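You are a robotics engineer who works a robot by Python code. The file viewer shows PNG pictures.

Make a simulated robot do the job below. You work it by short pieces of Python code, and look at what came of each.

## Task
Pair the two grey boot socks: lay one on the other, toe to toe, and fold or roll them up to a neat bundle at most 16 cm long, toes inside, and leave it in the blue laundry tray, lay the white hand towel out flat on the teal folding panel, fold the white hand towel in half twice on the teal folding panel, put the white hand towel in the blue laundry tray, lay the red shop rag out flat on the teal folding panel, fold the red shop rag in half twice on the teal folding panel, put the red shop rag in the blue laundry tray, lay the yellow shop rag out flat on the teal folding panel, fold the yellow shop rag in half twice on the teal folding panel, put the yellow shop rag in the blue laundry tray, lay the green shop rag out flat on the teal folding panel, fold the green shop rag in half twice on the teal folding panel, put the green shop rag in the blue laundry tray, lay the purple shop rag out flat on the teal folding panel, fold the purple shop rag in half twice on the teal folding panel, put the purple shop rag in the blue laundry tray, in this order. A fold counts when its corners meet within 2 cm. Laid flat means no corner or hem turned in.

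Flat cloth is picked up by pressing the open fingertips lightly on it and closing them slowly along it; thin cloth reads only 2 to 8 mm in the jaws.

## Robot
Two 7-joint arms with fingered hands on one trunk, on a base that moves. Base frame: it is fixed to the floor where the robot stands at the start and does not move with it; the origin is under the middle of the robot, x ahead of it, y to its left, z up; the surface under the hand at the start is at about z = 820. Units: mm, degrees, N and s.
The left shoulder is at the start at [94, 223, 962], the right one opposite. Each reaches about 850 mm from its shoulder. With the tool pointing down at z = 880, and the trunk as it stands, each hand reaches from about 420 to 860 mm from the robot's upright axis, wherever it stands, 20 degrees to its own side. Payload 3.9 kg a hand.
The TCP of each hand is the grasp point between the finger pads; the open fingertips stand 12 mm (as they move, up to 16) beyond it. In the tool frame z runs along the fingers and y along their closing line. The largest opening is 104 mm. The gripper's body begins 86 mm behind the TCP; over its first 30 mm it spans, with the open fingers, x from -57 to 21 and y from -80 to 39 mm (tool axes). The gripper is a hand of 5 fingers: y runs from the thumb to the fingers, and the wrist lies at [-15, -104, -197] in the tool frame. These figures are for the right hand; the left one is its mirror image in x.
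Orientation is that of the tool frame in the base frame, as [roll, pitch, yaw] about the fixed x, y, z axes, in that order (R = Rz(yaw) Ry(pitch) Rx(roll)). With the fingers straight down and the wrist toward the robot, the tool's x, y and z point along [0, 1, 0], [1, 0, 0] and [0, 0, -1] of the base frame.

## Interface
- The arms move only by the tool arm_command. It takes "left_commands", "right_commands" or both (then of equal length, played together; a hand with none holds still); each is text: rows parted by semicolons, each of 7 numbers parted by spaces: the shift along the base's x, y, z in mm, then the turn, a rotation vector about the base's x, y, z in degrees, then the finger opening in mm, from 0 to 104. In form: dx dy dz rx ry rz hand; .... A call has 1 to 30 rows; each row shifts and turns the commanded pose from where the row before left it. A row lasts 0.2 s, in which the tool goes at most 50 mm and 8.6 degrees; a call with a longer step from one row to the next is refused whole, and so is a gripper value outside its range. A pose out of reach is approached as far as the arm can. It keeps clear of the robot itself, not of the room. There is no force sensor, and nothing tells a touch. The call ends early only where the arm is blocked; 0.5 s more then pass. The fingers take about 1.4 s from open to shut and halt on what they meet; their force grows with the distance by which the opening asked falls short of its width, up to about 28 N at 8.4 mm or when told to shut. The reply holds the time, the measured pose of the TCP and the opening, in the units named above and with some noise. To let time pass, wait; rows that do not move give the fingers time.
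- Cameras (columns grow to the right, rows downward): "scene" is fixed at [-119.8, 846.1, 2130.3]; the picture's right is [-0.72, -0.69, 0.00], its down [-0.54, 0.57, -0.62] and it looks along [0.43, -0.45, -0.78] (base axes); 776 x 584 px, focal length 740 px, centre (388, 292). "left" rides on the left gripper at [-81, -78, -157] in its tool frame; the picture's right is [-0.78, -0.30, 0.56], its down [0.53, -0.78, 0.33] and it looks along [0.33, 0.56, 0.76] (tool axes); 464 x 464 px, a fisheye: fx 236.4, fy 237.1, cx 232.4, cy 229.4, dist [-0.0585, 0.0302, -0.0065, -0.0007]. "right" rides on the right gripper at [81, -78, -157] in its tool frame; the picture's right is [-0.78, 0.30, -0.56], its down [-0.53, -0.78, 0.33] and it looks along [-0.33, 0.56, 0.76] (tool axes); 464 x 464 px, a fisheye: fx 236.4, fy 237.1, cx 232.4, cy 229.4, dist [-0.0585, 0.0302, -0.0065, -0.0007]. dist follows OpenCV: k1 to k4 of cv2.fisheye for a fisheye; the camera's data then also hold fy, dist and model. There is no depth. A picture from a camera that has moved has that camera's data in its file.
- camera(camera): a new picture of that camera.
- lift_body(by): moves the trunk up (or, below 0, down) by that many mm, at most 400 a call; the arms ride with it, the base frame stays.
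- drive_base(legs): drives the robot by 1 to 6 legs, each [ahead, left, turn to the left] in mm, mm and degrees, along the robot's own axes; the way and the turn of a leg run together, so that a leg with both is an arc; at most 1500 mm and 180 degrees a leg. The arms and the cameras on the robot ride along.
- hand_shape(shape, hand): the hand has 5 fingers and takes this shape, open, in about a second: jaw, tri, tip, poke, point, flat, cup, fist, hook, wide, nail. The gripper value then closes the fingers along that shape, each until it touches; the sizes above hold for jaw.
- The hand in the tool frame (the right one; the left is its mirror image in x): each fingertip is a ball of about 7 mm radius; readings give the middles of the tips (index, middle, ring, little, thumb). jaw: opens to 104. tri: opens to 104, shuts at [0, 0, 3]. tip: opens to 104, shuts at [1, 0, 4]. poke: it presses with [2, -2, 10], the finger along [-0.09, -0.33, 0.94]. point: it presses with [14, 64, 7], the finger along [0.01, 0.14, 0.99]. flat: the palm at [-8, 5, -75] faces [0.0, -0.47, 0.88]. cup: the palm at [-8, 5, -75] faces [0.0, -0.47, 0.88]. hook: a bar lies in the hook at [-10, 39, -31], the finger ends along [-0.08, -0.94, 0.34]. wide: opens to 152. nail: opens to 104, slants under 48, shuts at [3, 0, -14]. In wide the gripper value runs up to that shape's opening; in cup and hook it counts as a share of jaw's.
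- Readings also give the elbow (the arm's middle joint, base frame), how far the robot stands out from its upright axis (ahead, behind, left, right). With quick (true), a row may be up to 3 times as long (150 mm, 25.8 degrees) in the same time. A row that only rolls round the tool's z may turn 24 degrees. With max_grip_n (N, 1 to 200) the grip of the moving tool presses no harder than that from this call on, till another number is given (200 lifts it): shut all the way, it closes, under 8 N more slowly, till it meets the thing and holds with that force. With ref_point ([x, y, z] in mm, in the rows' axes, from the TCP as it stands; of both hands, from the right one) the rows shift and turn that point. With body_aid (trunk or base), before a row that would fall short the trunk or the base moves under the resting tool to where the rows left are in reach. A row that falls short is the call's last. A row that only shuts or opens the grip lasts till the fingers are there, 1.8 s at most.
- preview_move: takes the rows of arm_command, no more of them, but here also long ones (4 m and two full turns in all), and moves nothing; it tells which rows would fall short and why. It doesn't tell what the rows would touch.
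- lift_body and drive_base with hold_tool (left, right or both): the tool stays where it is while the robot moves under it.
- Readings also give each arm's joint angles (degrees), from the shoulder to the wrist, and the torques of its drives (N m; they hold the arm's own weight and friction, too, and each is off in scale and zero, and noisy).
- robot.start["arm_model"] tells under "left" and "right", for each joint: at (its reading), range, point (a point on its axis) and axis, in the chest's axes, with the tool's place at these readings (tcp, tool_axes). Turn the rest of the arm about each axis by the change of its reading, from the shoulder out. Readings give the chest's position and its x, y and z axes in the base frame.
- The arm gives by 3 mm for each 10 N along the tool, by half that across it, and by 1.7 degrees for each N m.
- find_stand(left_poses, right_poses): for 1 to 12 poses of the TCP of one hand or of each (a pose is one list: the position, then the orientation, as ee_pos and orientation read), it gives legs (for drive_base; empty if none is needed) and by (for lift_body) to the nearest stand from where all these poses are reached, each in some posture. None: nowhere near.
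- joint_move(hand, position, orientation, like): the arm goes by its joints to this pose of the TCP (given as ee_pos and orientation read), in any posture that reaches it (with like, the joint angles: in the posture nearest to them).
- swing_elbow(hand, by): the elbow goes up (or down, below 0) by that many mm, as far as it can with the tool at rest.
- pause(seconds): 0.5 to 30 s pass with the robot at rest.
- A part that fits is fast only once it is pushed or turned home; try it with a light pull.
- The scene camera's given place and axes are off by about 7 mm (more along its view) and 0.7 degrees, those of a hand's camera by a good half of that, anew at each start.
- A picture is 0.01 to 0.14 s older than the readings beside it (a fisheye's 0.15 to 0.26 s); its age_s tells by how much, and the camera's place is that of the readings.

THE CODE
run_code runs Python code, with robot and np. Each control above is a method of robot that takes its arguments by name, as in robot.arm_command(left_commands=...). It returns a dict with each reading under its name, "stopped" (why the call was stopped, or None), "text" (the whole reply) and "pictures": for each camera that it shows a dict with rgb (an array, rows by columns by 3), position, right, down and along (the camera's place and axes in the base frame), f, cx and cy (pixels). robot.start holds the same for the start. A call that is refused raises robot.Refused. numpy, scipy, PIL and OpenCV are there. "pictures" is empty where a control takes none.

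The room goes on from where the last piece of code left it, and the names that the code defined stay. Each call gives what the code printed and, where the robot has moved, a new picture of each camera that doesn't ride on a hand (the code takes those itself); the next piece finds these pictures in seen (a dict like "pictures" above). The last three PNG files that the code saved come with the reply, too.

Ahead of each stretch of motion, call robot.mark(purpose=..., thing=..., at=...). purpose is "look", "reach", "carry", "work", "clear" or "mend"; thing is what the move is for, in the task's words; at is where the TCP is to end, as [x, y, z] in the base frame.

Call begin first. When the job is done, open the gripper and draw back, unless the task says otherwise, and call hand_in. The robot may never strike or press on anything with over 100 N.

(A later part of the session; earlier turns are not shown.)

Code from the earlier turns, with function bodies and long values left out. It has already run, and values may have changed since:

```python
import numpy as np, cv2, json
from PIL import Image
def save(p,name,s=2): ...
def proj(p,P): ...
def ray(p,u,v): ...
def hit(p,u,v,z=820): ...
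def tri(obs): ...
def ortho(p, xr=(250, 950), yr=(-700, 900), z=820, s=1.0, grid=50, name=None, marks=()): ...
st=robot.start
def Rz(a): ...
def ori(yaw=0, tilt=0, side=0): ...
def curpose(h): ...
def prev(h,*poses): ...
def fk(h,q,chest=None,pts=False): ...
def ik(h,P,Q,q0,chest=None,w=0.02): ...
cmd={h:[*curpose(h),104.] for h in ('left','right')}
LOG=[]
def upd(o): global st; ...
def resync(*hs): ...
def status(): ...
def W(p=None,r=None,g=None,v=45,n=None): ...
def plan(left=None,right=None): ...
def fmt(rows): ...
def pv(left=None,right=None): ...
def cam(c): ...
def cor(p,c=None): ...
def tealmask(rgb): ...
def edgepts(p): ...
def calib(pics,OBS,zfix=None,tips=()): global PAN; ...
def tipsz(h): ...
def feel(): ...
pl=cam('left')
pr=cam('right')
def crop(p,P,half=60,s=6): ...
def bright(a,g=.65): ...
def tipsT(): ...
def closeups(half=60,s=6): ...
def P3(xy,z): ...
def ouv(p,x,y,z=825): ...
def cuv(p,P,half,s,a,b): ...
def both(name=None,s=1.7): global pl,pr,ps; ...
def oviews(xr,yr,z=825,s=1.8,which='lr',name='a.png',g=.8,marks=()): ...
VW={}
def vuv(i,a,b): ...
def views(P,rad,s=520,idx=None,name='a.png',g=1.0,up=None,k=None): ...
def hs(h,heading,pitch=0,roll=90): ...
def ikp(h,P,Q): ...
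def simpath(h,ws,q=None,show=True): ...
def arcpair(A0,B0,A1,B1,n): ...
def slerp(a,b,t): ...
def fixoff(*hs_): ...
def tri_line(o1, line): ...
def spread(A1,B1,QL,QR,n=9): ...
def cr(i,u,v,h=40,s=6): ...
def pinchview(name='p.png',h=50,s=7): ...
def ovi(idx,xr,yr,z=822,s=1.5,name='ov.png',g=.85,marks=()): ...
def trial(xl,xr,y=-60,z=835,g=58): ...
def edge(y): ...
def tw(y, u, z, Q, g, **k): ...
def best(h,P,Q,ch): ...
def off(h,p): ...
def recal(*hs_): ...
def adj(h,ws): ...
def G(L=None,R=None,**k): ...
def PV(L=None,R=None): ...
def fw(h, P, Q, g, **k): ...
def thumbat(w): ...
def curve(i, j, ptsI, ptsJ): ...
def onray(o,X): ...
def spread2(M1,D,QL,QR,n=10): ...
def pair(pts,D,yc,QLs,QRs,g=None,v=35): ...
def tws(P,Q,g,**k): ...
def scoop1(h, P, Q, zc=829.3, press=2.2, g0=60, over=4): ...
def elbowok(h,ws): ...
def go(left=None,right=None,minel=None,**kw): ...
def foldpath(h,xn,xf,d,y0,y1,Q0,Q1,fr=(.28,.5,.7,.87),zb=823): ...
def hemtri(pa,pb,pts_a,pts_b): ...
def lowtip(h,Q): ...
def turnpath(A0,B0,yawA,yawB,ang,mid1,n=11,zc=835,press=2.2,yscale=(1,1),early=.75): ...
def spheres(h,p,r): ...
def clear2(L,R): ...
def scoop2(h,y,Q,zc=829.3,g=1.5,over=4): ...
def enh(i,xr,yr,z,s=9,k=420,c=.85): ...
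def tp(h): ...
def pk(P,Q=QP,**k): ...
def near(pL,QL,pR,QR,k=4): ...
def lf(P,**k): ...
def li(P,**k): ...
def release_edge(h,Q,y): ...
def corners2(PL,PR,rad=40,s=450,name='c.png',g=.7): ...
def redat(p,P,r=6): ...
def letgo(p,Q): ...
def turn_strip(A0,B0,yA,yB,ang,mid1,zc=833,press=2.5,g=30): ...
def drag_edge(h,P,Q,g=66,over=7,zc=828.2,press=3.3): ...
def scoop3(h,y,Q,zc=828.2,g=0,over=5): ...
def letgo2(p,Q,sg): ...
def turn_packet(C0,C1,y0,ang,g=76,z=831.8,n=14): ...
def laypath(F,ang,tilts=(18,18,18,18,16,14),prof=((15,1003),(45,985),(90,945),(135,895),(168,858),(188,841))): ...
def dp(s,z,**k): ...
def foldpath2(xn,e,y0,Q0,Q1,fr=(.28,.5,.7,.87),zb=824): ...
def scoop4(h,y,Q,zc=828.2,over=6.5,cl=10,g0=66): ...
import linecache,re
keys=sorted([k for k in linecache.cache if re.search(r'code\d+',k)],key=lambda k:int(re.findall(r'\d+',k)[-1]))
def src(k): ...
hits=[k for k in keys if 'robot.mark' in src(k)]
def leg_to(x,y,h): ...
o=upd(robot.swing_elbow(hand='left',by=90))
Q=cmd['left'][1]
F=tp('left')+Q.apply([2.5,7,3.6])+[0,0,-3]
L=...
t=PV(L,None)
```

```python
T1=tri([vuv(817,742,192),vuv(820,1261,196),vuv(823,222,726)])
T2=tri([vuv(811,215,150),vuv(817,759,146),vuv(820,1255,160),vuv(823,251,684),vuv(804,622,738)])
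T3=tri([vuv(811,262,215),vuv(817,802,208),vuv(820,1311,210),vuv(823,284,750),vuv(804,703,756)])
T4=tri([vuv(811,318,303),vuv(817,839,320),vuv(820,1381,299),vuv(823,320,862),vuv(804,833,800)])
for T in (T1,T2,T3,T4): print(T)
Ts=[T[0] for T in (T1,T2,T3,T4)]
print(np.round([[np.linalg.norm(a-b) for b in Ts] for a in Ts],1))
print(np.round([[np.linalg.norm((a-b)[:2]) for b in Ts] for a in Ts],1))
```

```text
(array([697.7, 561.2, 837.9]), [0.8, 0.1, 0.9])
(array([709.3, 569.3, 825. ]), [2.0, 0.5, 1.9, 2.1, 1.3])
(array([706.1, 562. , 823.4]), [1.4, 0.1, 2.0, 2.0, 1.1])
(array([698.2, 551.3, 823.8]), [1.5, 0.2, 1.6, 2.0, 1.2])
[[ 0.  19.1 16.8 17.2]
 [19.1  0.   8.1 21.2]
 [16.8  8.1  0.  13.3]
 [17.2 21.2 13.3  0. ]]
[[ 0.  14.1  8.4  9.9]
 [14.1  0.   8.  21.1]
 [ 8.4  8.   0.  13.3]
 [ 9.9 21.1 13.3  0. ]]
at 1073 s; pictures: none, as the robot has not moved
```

```python
tw=[k for k in hits if "white hand towel" in src(k)]
print([int(re.findall(r'\d+',k)[-1]) for k in tw])
last=int(re.findall(r'\d+',tw[-2])[-1]) if 'code391' in tw[-1] else int(re.findall(r'\d+',tw[-1])[-1])
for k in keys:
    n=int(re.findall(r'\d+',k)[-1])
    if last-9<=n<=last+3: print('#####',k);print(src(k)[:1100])
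```

```text
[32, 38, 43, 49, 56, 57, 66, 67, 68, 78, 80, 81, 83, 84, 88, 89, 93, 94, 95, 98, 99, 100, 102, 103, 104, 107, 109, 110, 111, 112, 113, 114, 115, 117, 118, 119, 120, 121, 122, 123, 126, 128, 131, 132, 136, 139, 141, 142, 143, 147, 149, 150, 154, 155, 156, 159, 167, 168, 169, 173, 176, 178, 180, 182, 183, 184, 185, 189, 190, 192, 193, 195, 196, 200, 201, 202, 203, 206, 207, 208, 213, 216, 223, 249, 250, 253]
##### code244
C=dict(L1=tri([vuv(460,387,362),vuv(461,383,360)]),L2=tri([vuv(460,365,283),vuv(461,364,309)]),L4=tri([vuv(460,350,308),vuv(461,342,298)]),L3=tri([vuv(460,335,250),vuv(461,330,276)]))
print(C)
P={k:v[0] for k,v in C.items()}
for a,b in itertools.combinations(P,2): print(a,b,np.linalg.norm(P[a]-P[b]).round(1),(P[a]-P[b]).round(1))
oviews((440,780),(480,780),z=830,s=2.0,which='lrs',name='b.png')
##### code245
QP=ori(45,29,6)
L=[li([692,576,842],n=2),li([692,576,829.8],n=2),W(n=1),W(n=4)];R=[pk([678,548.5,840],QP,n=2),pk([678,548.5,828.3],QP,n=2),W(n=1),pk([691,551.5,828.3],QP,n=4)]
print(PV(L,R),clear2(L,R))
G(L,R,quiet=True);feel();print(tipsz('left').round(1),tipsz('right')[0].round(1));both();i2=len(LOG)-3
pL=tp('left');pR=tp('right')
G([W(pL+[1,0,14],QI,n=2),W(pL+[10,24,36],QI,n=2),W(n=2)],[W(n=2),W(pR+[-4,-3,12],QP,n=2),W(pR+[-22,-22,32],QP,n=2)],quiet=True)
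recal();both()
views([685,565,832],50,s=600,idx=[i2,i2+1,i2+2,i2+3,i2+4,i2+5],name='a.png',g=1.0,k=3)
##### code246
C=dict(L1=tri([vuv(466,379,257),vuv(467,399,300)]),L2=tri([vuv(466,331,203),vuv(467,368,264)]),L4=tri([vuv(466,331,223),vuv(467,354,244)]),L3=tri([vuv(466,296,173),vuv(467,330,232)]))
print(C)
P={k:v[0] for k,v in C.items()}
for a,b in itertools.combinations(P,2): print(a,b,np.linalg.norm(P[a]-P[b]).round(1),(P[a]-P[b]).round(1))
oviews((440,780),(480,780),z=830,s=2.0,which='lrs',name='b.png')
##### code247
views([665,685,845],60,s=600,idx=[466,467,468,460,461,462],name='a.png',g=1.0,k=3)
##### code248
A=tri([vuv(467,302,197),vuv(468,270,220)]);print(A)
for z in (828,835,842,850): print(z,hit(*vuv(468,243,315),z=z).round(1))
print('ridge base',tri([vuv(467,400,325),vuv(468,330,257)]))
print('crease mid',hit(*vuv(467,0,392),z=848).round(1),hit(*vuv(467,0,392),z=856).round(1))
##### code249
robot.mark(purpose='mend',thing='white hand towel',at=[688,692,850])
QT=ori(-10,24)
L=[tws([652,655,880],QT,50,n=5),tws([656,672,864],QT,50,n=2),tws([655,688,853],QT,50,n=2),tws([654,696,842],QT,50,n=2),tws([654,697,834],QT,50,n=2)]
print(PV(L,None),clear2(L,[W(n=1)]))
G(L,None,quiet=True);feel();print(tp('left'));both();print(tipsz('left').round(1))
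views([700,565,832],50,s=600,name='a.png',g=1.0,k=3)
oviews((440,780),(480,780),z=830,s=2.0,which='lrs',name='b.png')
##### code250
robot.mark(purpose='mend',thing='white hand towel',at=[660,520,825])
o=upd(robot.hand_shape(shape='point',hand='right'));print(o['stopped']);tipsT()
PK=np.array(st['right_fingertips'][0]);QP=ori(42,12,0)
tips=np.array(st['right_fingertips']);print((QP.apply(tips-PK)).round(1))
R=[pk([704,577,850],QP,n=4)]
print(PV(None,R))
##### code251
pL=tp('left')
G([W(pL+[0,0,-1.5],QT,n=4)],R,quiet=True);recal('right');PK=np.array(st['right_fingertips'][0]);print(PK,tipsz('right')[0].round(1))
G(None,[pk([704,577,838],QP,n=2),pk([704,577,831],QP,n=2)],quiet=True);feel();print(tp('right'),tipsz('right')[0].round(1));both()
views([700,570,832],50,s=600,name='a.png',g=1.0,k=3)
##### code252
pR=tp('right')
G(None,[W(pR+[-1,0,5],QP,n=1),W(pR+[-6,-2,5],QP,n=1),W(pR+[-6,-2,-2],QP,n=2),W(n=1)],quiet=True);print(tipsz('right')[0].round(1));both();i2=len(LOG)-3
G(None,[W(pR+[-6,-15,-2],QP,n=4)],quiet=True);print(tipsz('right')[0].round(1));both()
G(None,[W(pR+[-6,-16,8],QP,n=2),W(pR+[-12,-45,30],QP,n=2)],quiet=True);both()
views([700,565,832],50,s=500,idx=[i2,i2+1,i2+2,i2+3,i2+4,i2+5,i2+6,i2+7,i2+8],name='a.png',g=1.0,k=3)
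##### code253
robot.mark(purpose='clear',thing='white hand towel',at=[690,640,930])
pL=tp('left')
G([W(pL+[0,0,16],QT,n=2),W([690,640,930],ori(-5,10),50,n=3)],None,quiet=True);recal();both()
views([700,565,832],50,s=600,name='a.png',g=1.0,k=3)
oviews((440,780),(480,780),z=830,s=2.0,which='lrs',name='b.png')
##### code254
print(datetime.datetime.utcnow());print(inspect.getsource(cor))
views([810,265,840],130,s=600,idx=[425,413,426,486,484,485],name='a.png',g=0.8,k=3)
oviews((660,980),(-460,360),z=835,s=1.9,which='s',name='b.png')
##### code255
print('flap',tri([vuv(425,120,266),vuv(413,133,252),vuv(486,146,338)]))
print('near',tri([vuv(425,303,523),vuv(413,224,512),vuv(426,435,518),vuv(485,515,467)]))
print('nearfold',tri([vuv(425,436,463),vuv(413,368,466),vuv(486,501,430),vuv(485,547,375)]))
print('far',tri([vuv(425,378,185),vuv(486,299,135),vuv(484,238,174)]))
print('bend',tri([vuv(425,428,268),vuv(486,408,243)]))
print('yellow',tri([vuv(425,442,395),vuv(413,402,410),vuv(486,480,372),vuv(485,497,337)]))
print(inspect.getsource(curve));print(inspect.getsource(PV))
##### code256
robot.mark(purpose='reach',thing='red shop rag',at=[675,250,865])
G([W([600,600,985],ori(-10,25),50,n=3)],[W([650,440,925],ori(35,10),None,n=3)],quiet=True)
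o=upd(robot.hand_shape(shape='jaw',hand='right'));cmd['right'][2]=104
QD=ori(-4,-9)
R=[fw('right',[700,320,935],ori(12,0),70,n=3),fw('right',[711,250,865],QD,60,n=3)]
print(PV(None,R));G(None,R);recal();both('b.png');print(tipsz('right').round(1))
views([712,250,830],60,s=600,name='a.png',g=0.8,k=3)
at 1073 s; pictures: none, as the robot has not moved
```

```python
def ray_of(v):
    return v
views([699,557,828],16,s=520,name='a.png',g=1.2,k=3,idx=[817,820,823,811,804,484])
```

```text
at 1073 s; pictures: a.png
```

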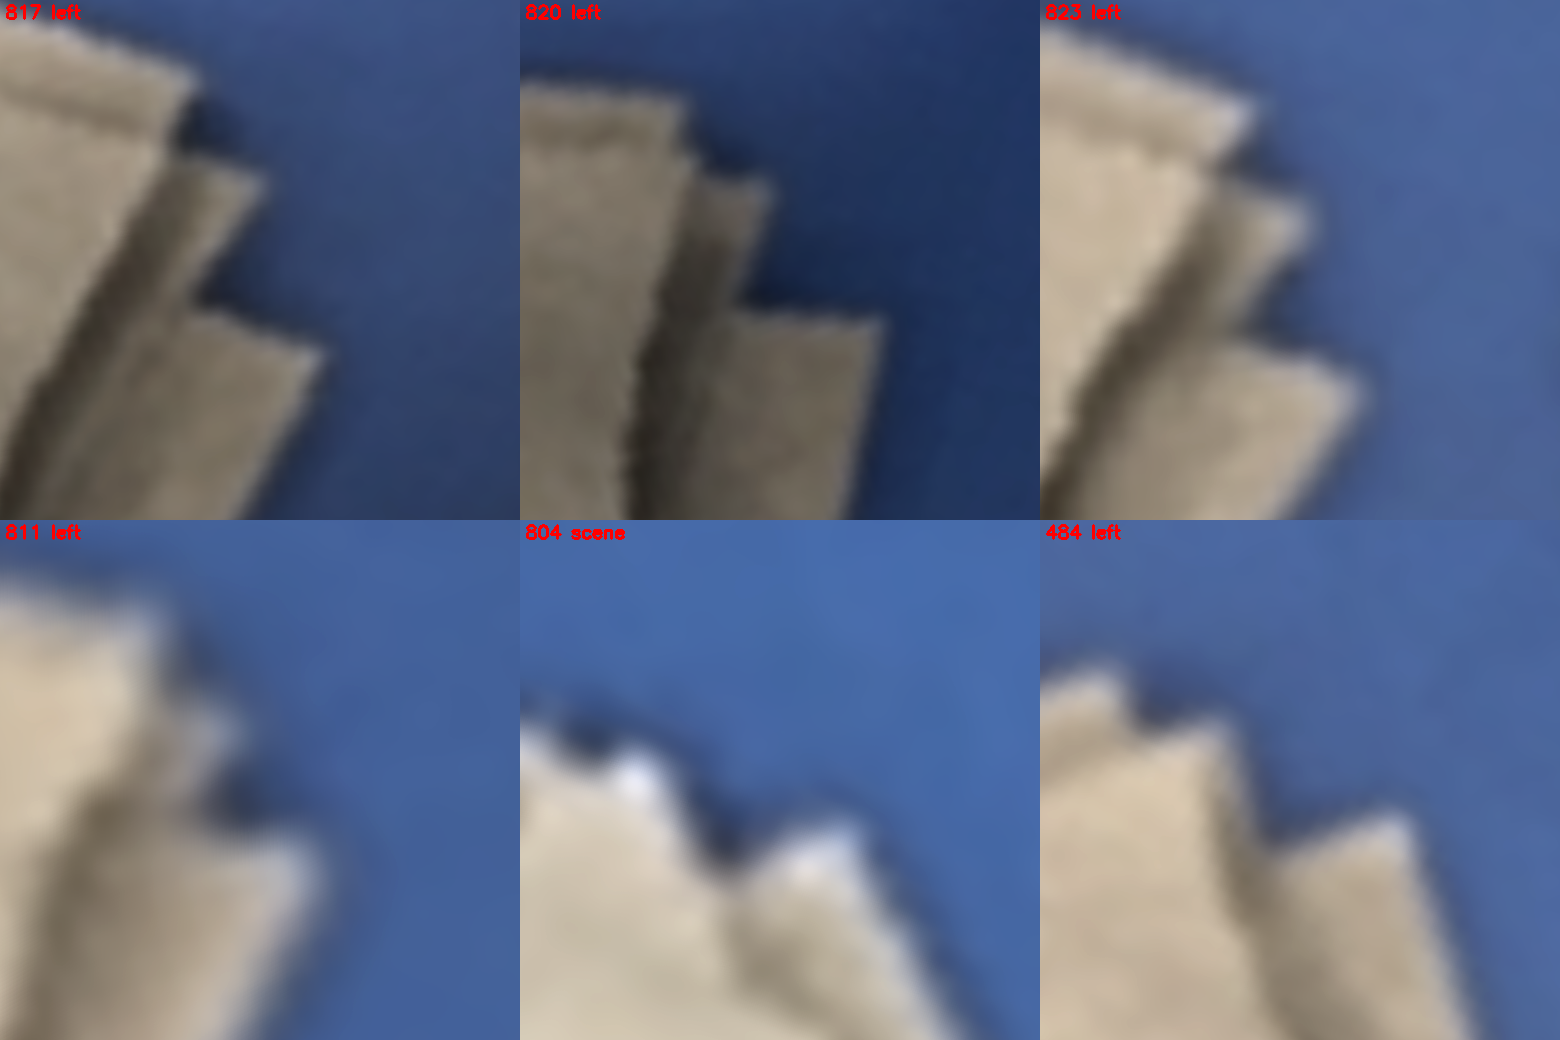

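```python
def rel(obs):
    A=[];b=[]
    for i,(a0,b0),(a1,b1) in obs:
        p,P,r,dn,rad,s=VW[i];k=2*rad/s
        A+= [r,dn];b+=[(a1-a0)*k,(b1-b0)*k]
    x,res,_,_=np.linalg.lstsq(np.array(A),np.array(b),rcond=None);return x.round(1),round(float(np.linalg.norm(x)),1),np.round(np.array(A)@x-b,1)
t4={817:(331,350),820:(889,316),823:(1370,385),811:(326,845),804:(858,815),484:(1409,809)}
t2={817:(203,75),820:(690,98),823:(1262,102),811:(168,605),484:(1120,662)}
t3={817:(270,175),820:(777,177),823:(1316,208),811:(243,712),804:(655,742),484:(1225,715)}
t1={817:(174,148),820:(700,154),823:(1220,168),484:(1205,735)}
for n,t in (('t2',t2),('t3',t3),('t1',t1)): print(n,rel([(i,t4[i],t[i]) for i in t]))
```

```text
t2 (array([10. , 16.8,  3.1]), 19.8, array([ 0.1, -0.2, -0.1, -0.4, -0. ,  0.2,  0.1,  0.2,  0. ,  0.3]))
t3 (array([ 7.8, 10.6, -0.4]), 13.2, array([-0. , -0. , -0.2,  0. ,  0.3,  0.2,  0. , -0.5,  0.2,  0.5, -0. ,
       -0.1]))
t1 (array([ 2.2, 12.8,  9.3]), 16.0, array([-0.1,  0.2, -0. , -0.4, -0. ,  0.6, -0.2, -0.3]))
at 1073 s; pictures: none, as the robot has not moved
```

```python
def seeing(P,lo=0,names=('left','right')):
    out=[]
    for i in range(lo,len(LOG)):
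        p=LOG[i]
        if p['name'] not in names: continue
        d=np.array(P)-p['position'];c=d@p['along']/np.linalg.norm(d)
        if c>.55 and np.linalg.norm(d)<480: out.append((i,int(np.linalg.norm(d))))
    return out
print(seeing([490,545,828],590));print(seeing([345,535,828],590))
views([490,543,828],25,s=450,name='a.png',g=.8,k=3,idx=[804,789,810]);a=np.array(Image.open('a.png'))
views([347,533,828],25,s=450,name='a.png',g=.8,k=3,idx=[804,789,810]);Image.fromarray(np.vstack([a,np.array(Image.open('a.png'))])).save('a.png')
```

```text
[(592, 297), (595, 325), (598, 309), (601, 309), (607, 437), (610, 437), (613, 455), (616, 457), (649, 440), (679, 462), (682, 477), (730, 218), (733, 180), (736, 287), (745, 354), (748, 438)]
[(592, 189), (595, 262), (619, 447), (622, 419), (625, 431), (628, 432), (631, 432), (652, 440), (673, 449), (745, 316), (748, 402)]
at 1073 s; pictures: a.png
```

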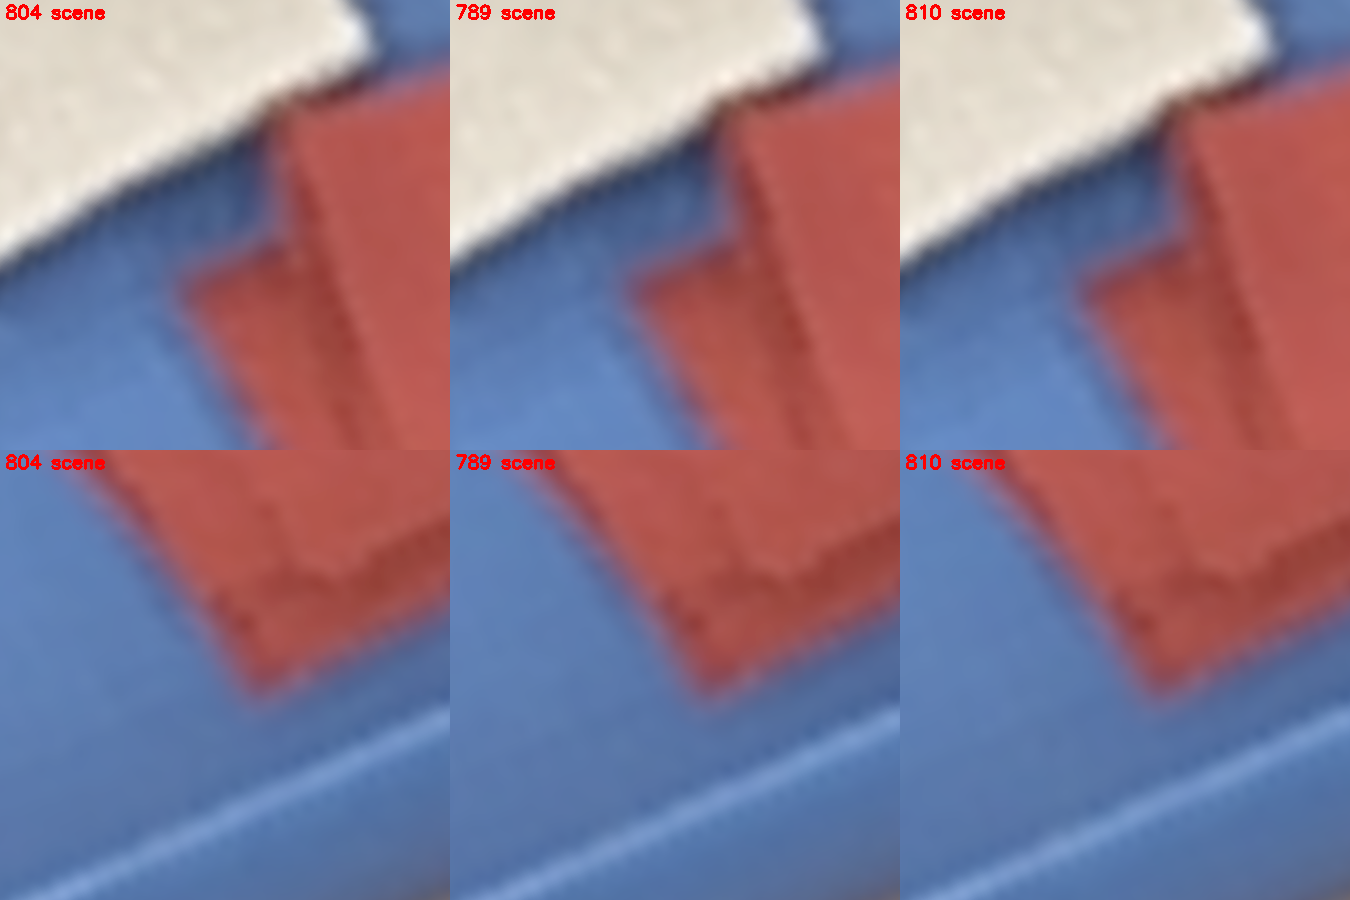

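```python
views([490,543,828],25,s=390,name='a.png',g=.8,k=4,idx=[730,733,736,745,748,598,607,804])
views([347,533,828],25,s=390,name='c.png',g=.8,k=4,idx=[592,595,745,748,619,622,652,804])
```

```text
at 1073 s; pictures: a.png, c.png
```

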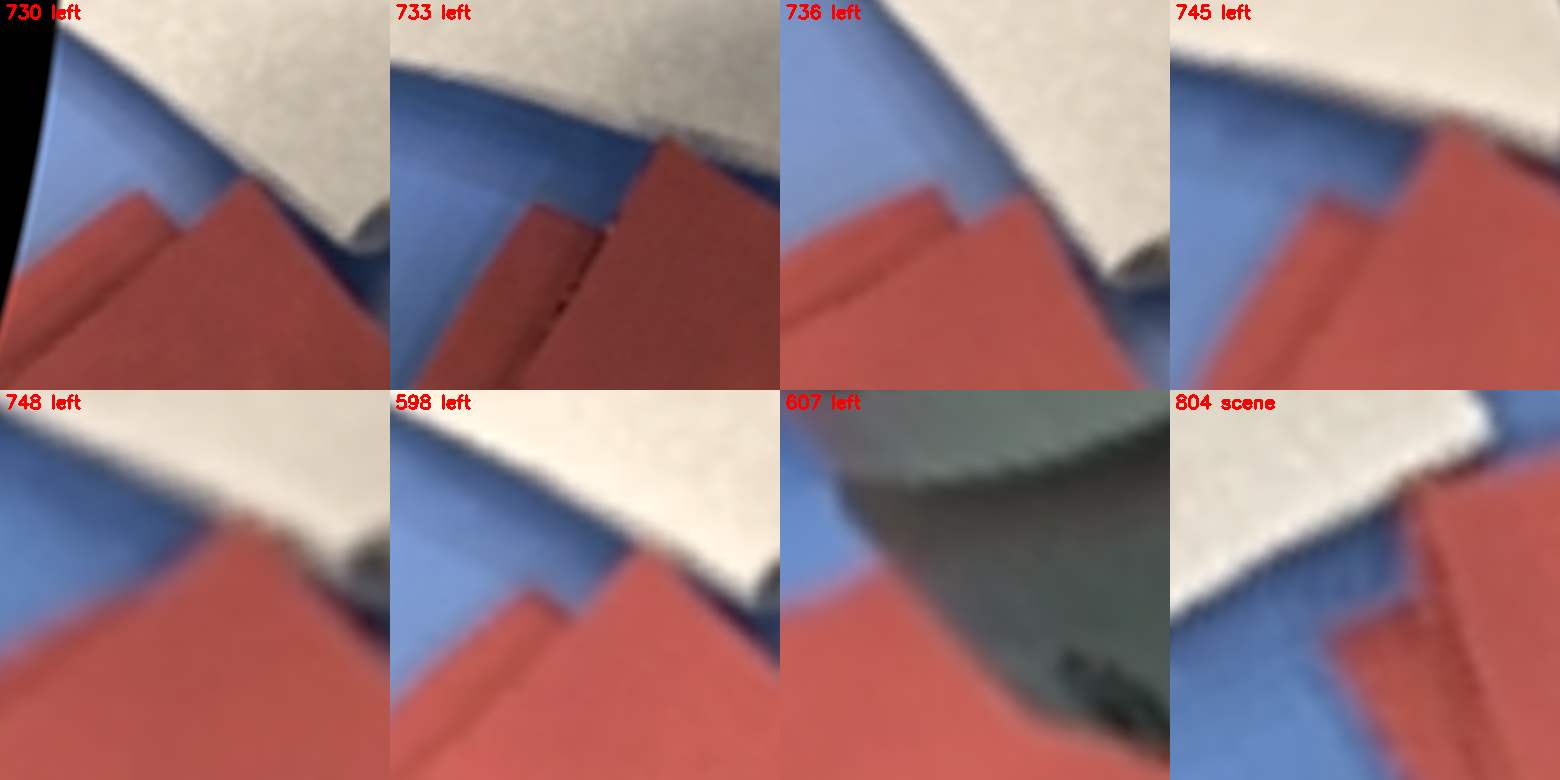

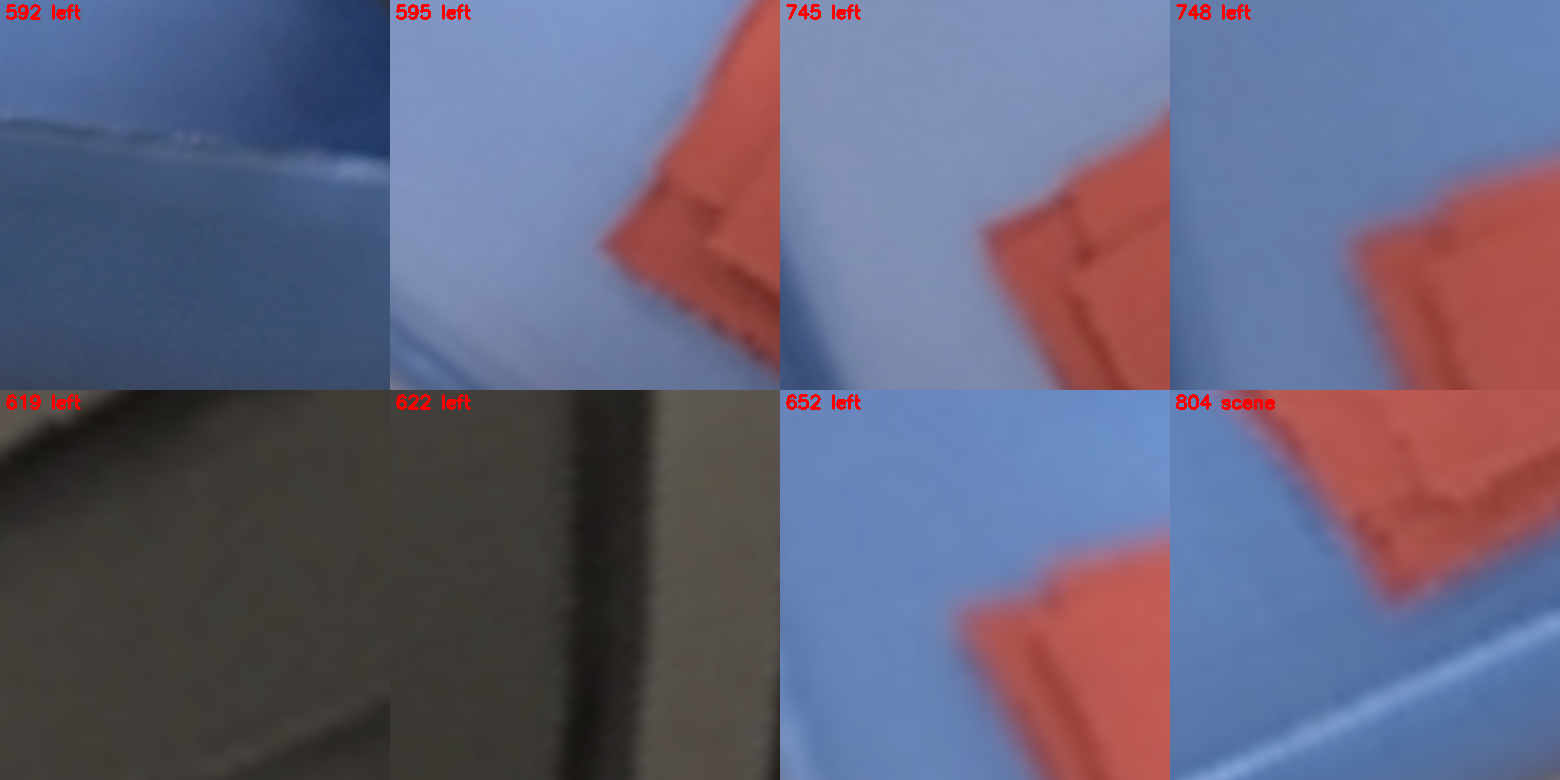

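```python
print('red tips',rel([(595,(600,246),(706,247)),(745,(980,232),(1069,280)),(804,(1395,610),(1458,503))]))
views([490,543,828],25,s=390,name='a.png',g=.8,k=4,idx=[730,733,736,745,748,598,607,804])
print('red crease ends',rel([(730,(143,187),(249,173)),(733,(537,200),(668,133)),(736,(940,180),(1028,192)),(745,(1320,188),(1450,112)),(598,(531,583),(647,540)),(804,(1320,637),(1410,482))]))
import os;os.remove('a.png')
```

```text
red tips (array([  8.1, -12.5,   5.2]), 15.7, array([ 0.5, -0. , -0.2, -0.4,  0.2,  0.4]))
red crease ends (array([  9.3, -15.2,  17.3]), 24.8, array([ 0.4,  0.2, -0.5,  0.2,  0.5, -0.5, -0.4,  0.2, -0.1,  0. ,  0.4,
       -0.2]))
at 1073 s; pictures: none, as the robot has not moved
```

```python
cand=seeing([820,-310,830],700);print(cand)
views([815,-310,835],150,s=700,name='a.png',g=.6,k=2,idx=[825,812,811,797])
oviews((660,980),(-470,-150),z=828,s=2.8,which='s',name='b.png',g=.6)
```

```text
[(728, 478), (737, 479), (740, 412), (749, 457), (770, 433), (773, 454), (788, 458), (791, 468)]
at 1073 s; pictures: a.png, b.png
```

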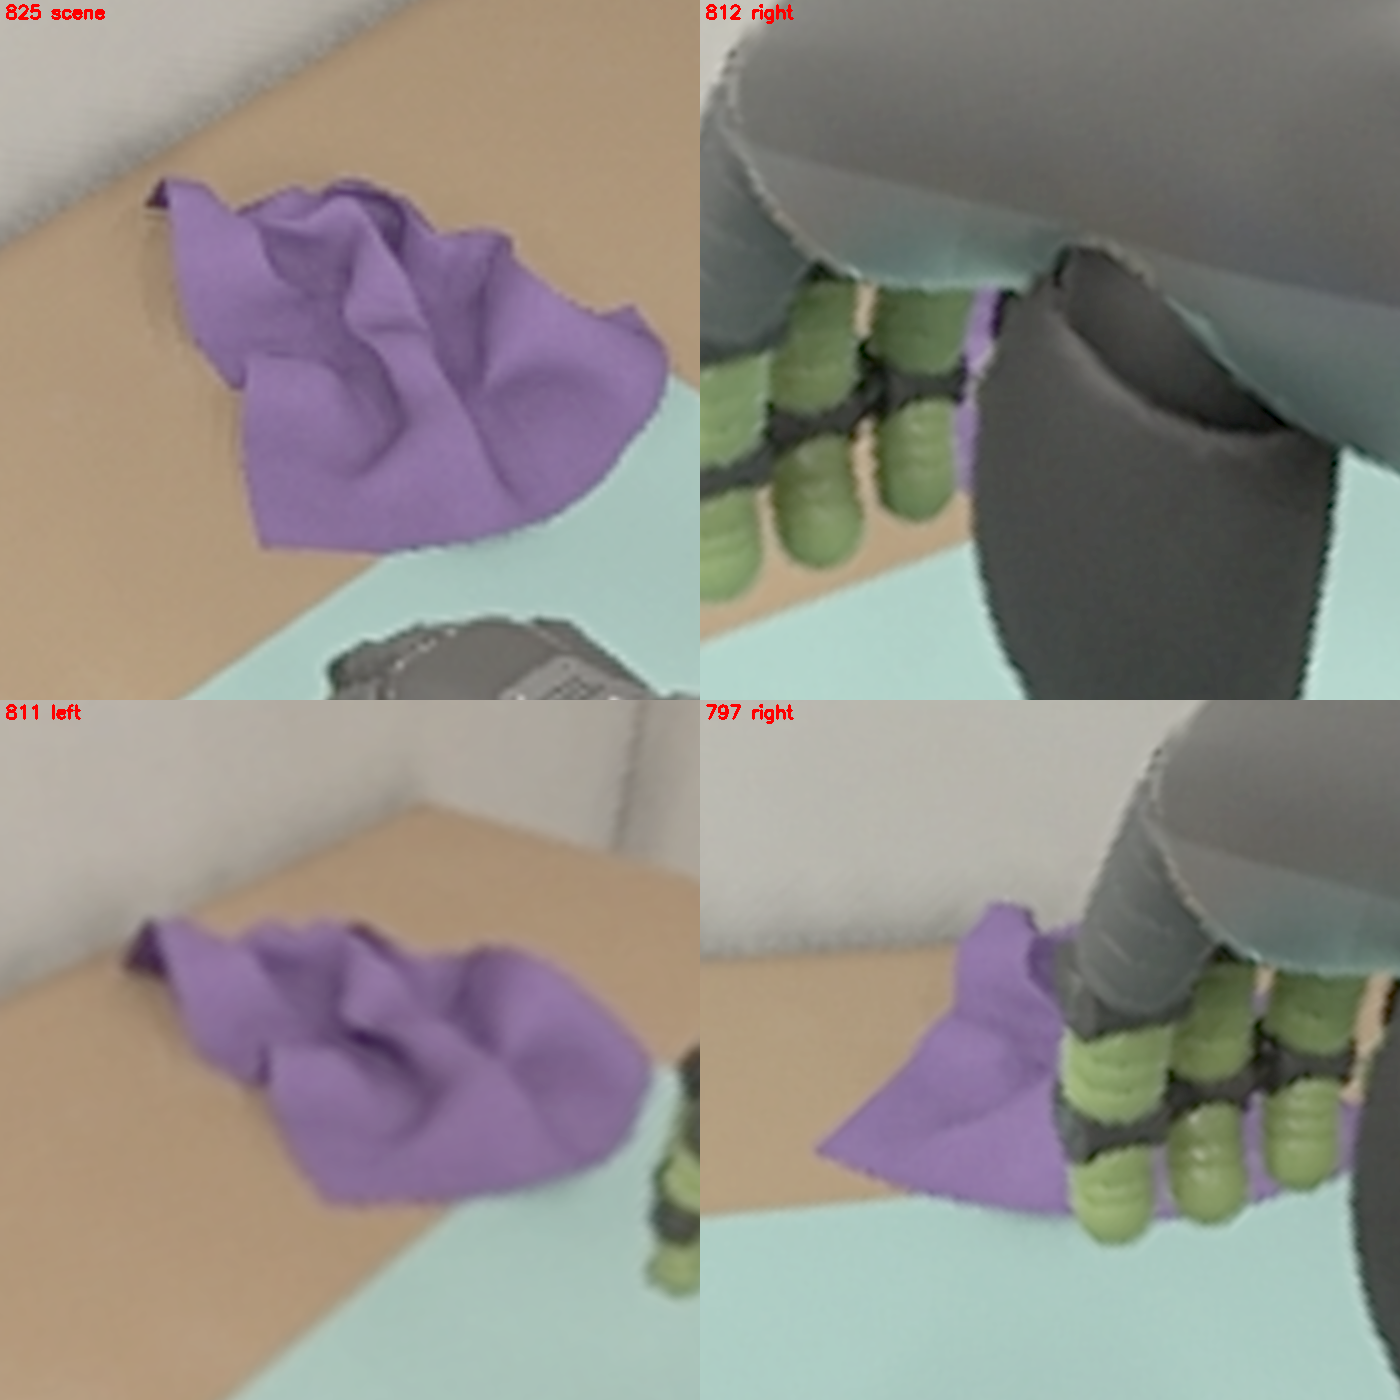

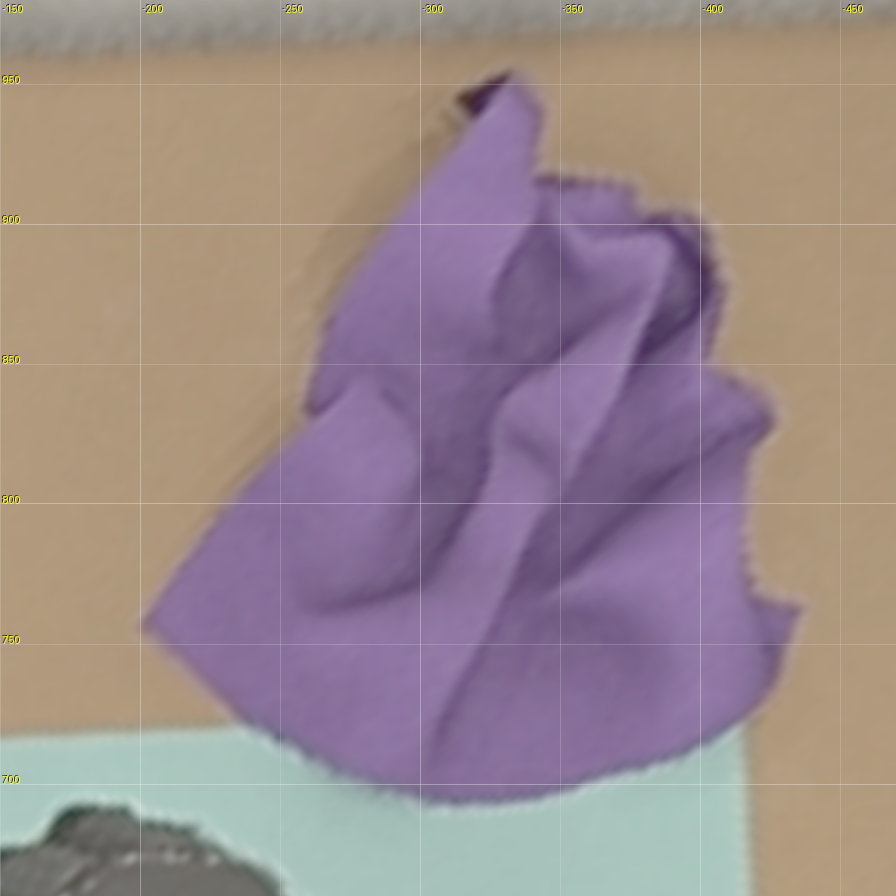

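```python
print([(i,np.round(LOG[i]['position'])) for i,_ in cand])
views([815,-320,835],150,s=520,name='a.png',g=.6,k=3,idx=[728,740,749,770,788,791])
def seeing2(P,lo=0,mx=700):
    out=[]
    for i in range(lo,len(LOG)):
        p=LOG[i]
        if p['name']=='scene': continue
        d=np.array(P)-p['position'];c=d@p['along']/np.linalg.norm(d)
        if c>.55 and np.linalg.norm(d)<mx and p['position'][1]<-280: out.append((i,np.round(p['position']).tolist()))
    return out
print(seeing2([820,-380,830]))
```

```text
[(728, array([ 458., -112., 1072.])), (737, array([ 457., -113., 1072.])), (740, array([ 641.,   -6., 1042.])), (749, array([ 516.,  -32., 1029.])), (770, array([ 504.,  -76., 1010.])), (773, array([ 501.,  -75., 1052.])), (788, array([ 494.,  -57., 1030.])), (791, array([ 496.,  -76., 1075.]))]
[(24, [443.0, -319.0, 1090.0]), (27, [382.0, -285.0, 993.0]), (29, [343.0, -296.0, 990.0]), (31, [341.0, -298.0, 1053.0]), (34, [288.0, -324.0, 1032.0]), (37, [307.0, -284.0, 1020.0]), (39, [308.0, -286.0, 1072.0]), (50, [406.0, -304.0, 1105.0]), (62, [456.0, -391.0, 1128.0]), (65, [390.0, -529.0, 985.0]), (68, [397.0, -528.0, 984.0]), (71, [407.0, -524.0, 1033.0]), (107, [540.0, -326.0, 1072.0]), (110, [527.0, -421.0, 934.0]), (116, [313.0, -346.0, 1019.0]), (119, [344.0, -353.0, 1105.0]), (122, [344.0, -354.0, 1107.0]), (125, [344.0, -354.0, 1107.0]), (191, [438.0, -568.0, 987.0]), (194, [452.0, -562.0, 987.0]), (200, [500.0, -396.0, 1095.0]), (218, [339.0, -396.0, 955.0]), (221, [339.0, -396.0, 954.0]), (224, [338.0, -397.0, 954.0]), (227, [338.0, -397.0, 954.0]), (230, [338.0, -397.0, 954.0]), (239, [375.0, -409.0, 973.0]), (251, [401.0, -450.0, 972.0]), (254, [400.0, -452.0, 969.0]), (257, [401.0, -452.0, 969.0]), (260, [400.0, -452.0, 969.0])]
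at 1073 s; pictures: a.png
```

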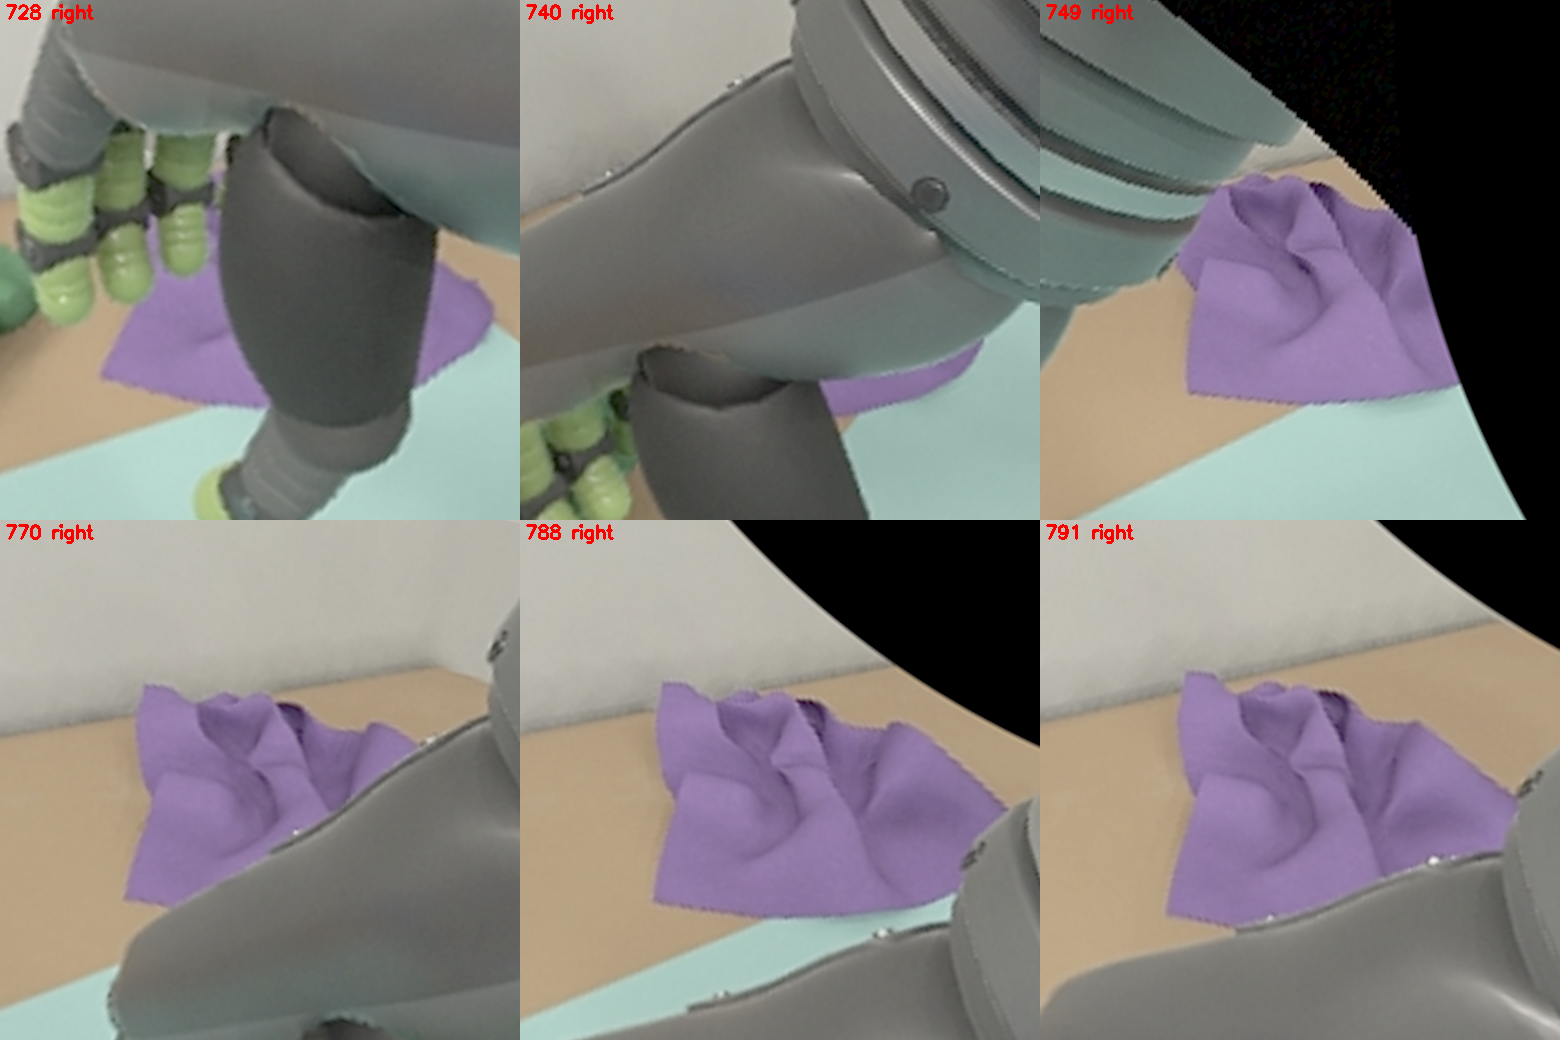

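```python
views([800,-380,835],130,s=520,name='a.png',g=.6,k=3,idx=[62,107,110,191,194,200])
views([790,-400,835],100,s=520,name='b.png',g=.6,k=3,idx=[65,71,251,239,50,24])
```

```text
at 1073 s; pictures: a.png, b.png
```

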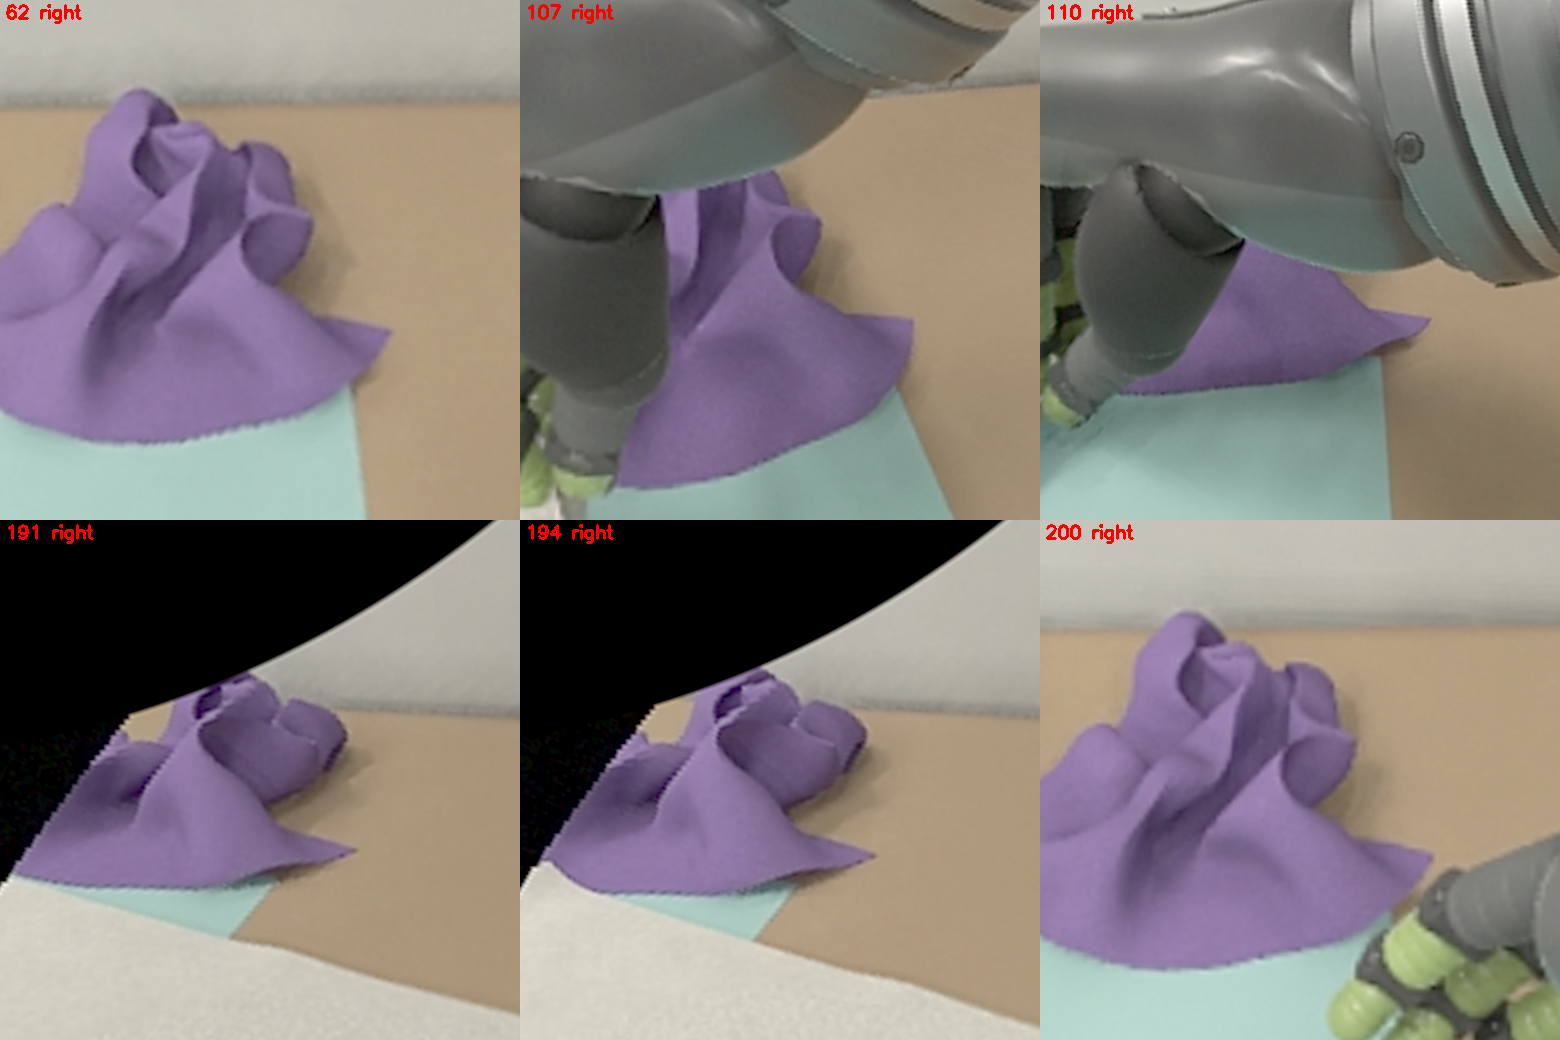

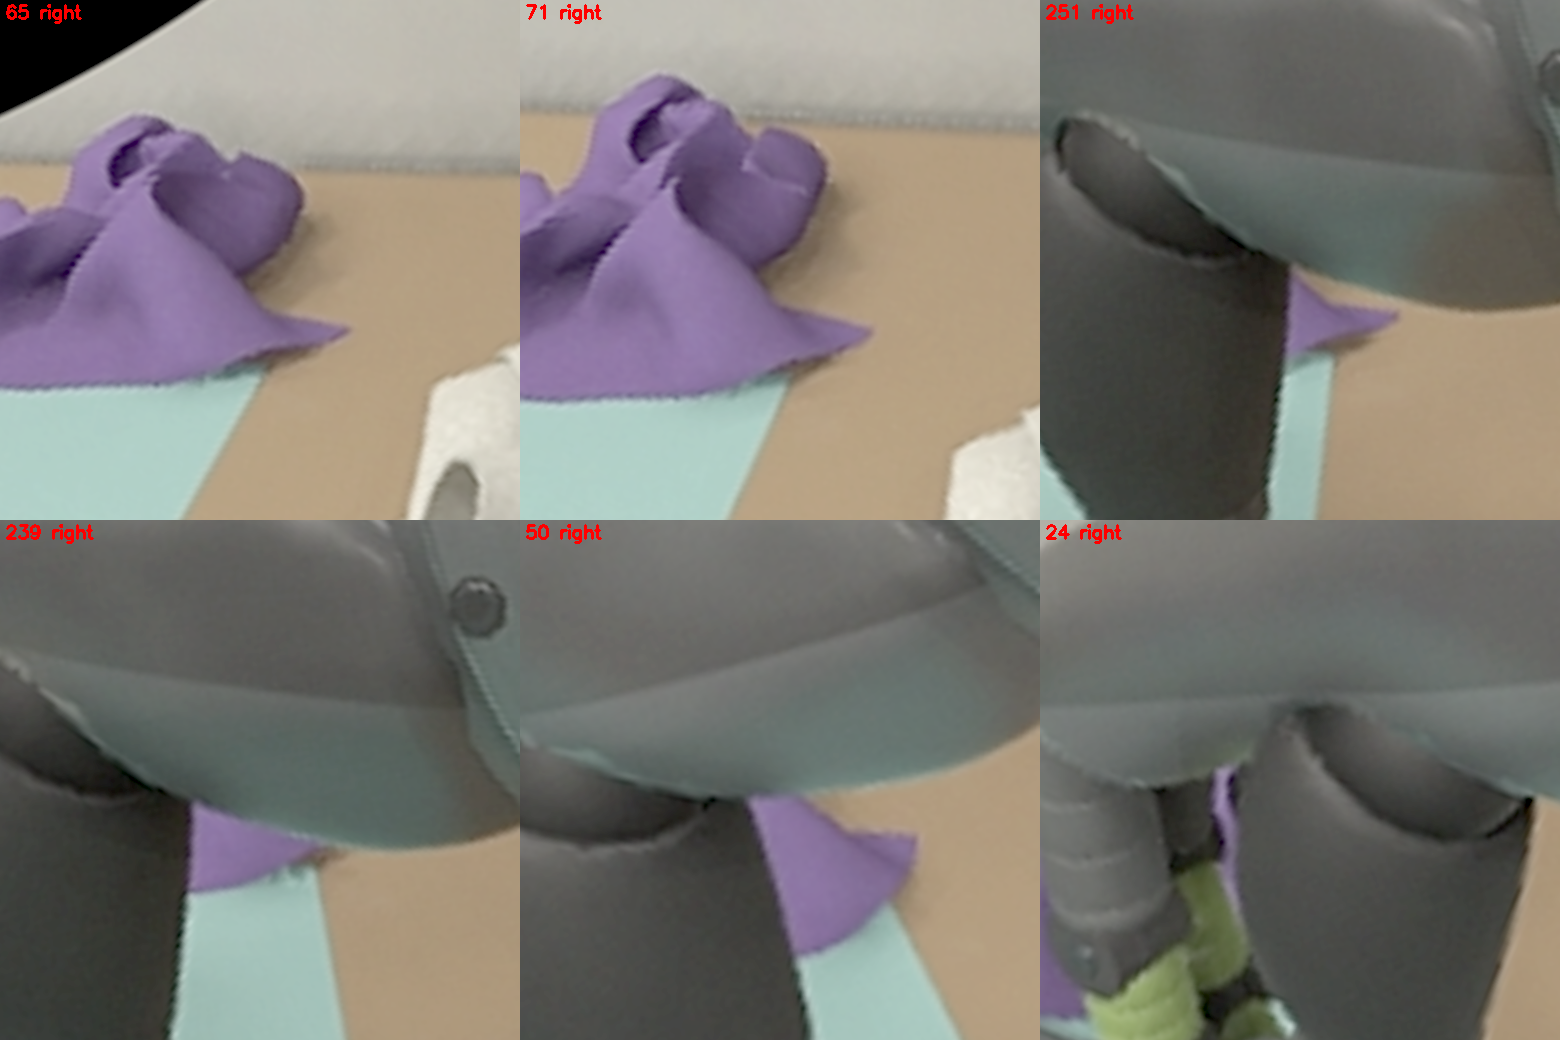

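```python
views([800,-380,835],130,s=520,name='a.png',g=.6,k=3,idx=[62,107,110,191,194,200])
ob=[vuv(62,393,331),vuv(107,914,320),vuv(110,1432,319),vuv(191,358,850),vuv(200,1435,856)]
print('B',tri(ob))
print('B side',tri([vuv(62,322,315),vuv(107,845,313),vuv(110,1372,310),vuv(191,277,828),vuv(200,1352,838)]))
print('cone',tri([vuv(62,240,232),vuv(107,770,232),vuv(191,200,733),vuv(200,1283,755)]))
views([815,-320,835],150,s=520,name='a.png',g=.6,k=3,idx=[728,740,749,770,788,791])
print('A',tri([vuv(728,101,377),vuv(749,1187,393),vuv(770,124,898),vuv(788,653,901),vuv(791,1167,913)]),[hit(*vuv(i,a,b),z=821.5).round(1) for i,a,b in [(728,101,377),(749,1187,393),(770,124,898),(788,653,901),(791,1167,913)]])
pr_=pr;pr=LOG[62];pl_=pl;pl=LOG[749]
oviews((660,900),(-470,-170),z=822,s=1.75,which='lrs',name='a.png',g=.6)
pr=pr_;pl=pl_
```

```text
B (array([ 764.9, -444. ,  820.6]), [1.1, 3.7, 1.4, 1.1, 2.3])
B side (array([ 767.1, -409.2,  826.3]), [2.5, 3.0, 8.1, 4.2, 2.9])
cone (array([ 772.9, -370.9,  872.1]), [2.1, 3.5, 6.8, 3.5])
A (array([ 764.8, -209.4,  817.8]), [2.2, 2.7, 0.3, 1.2, 1.2]) [array([ 763.5, -207.8,  821.5]), array([ 757. , -203.3,  821.5]), array([ 760. , -206.6,  821.5]), array([ 759.9, -207.9,  821.5]), array([ 761.1, -208.8,  821.5])]
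at 1073 s; pictures: a.png
```

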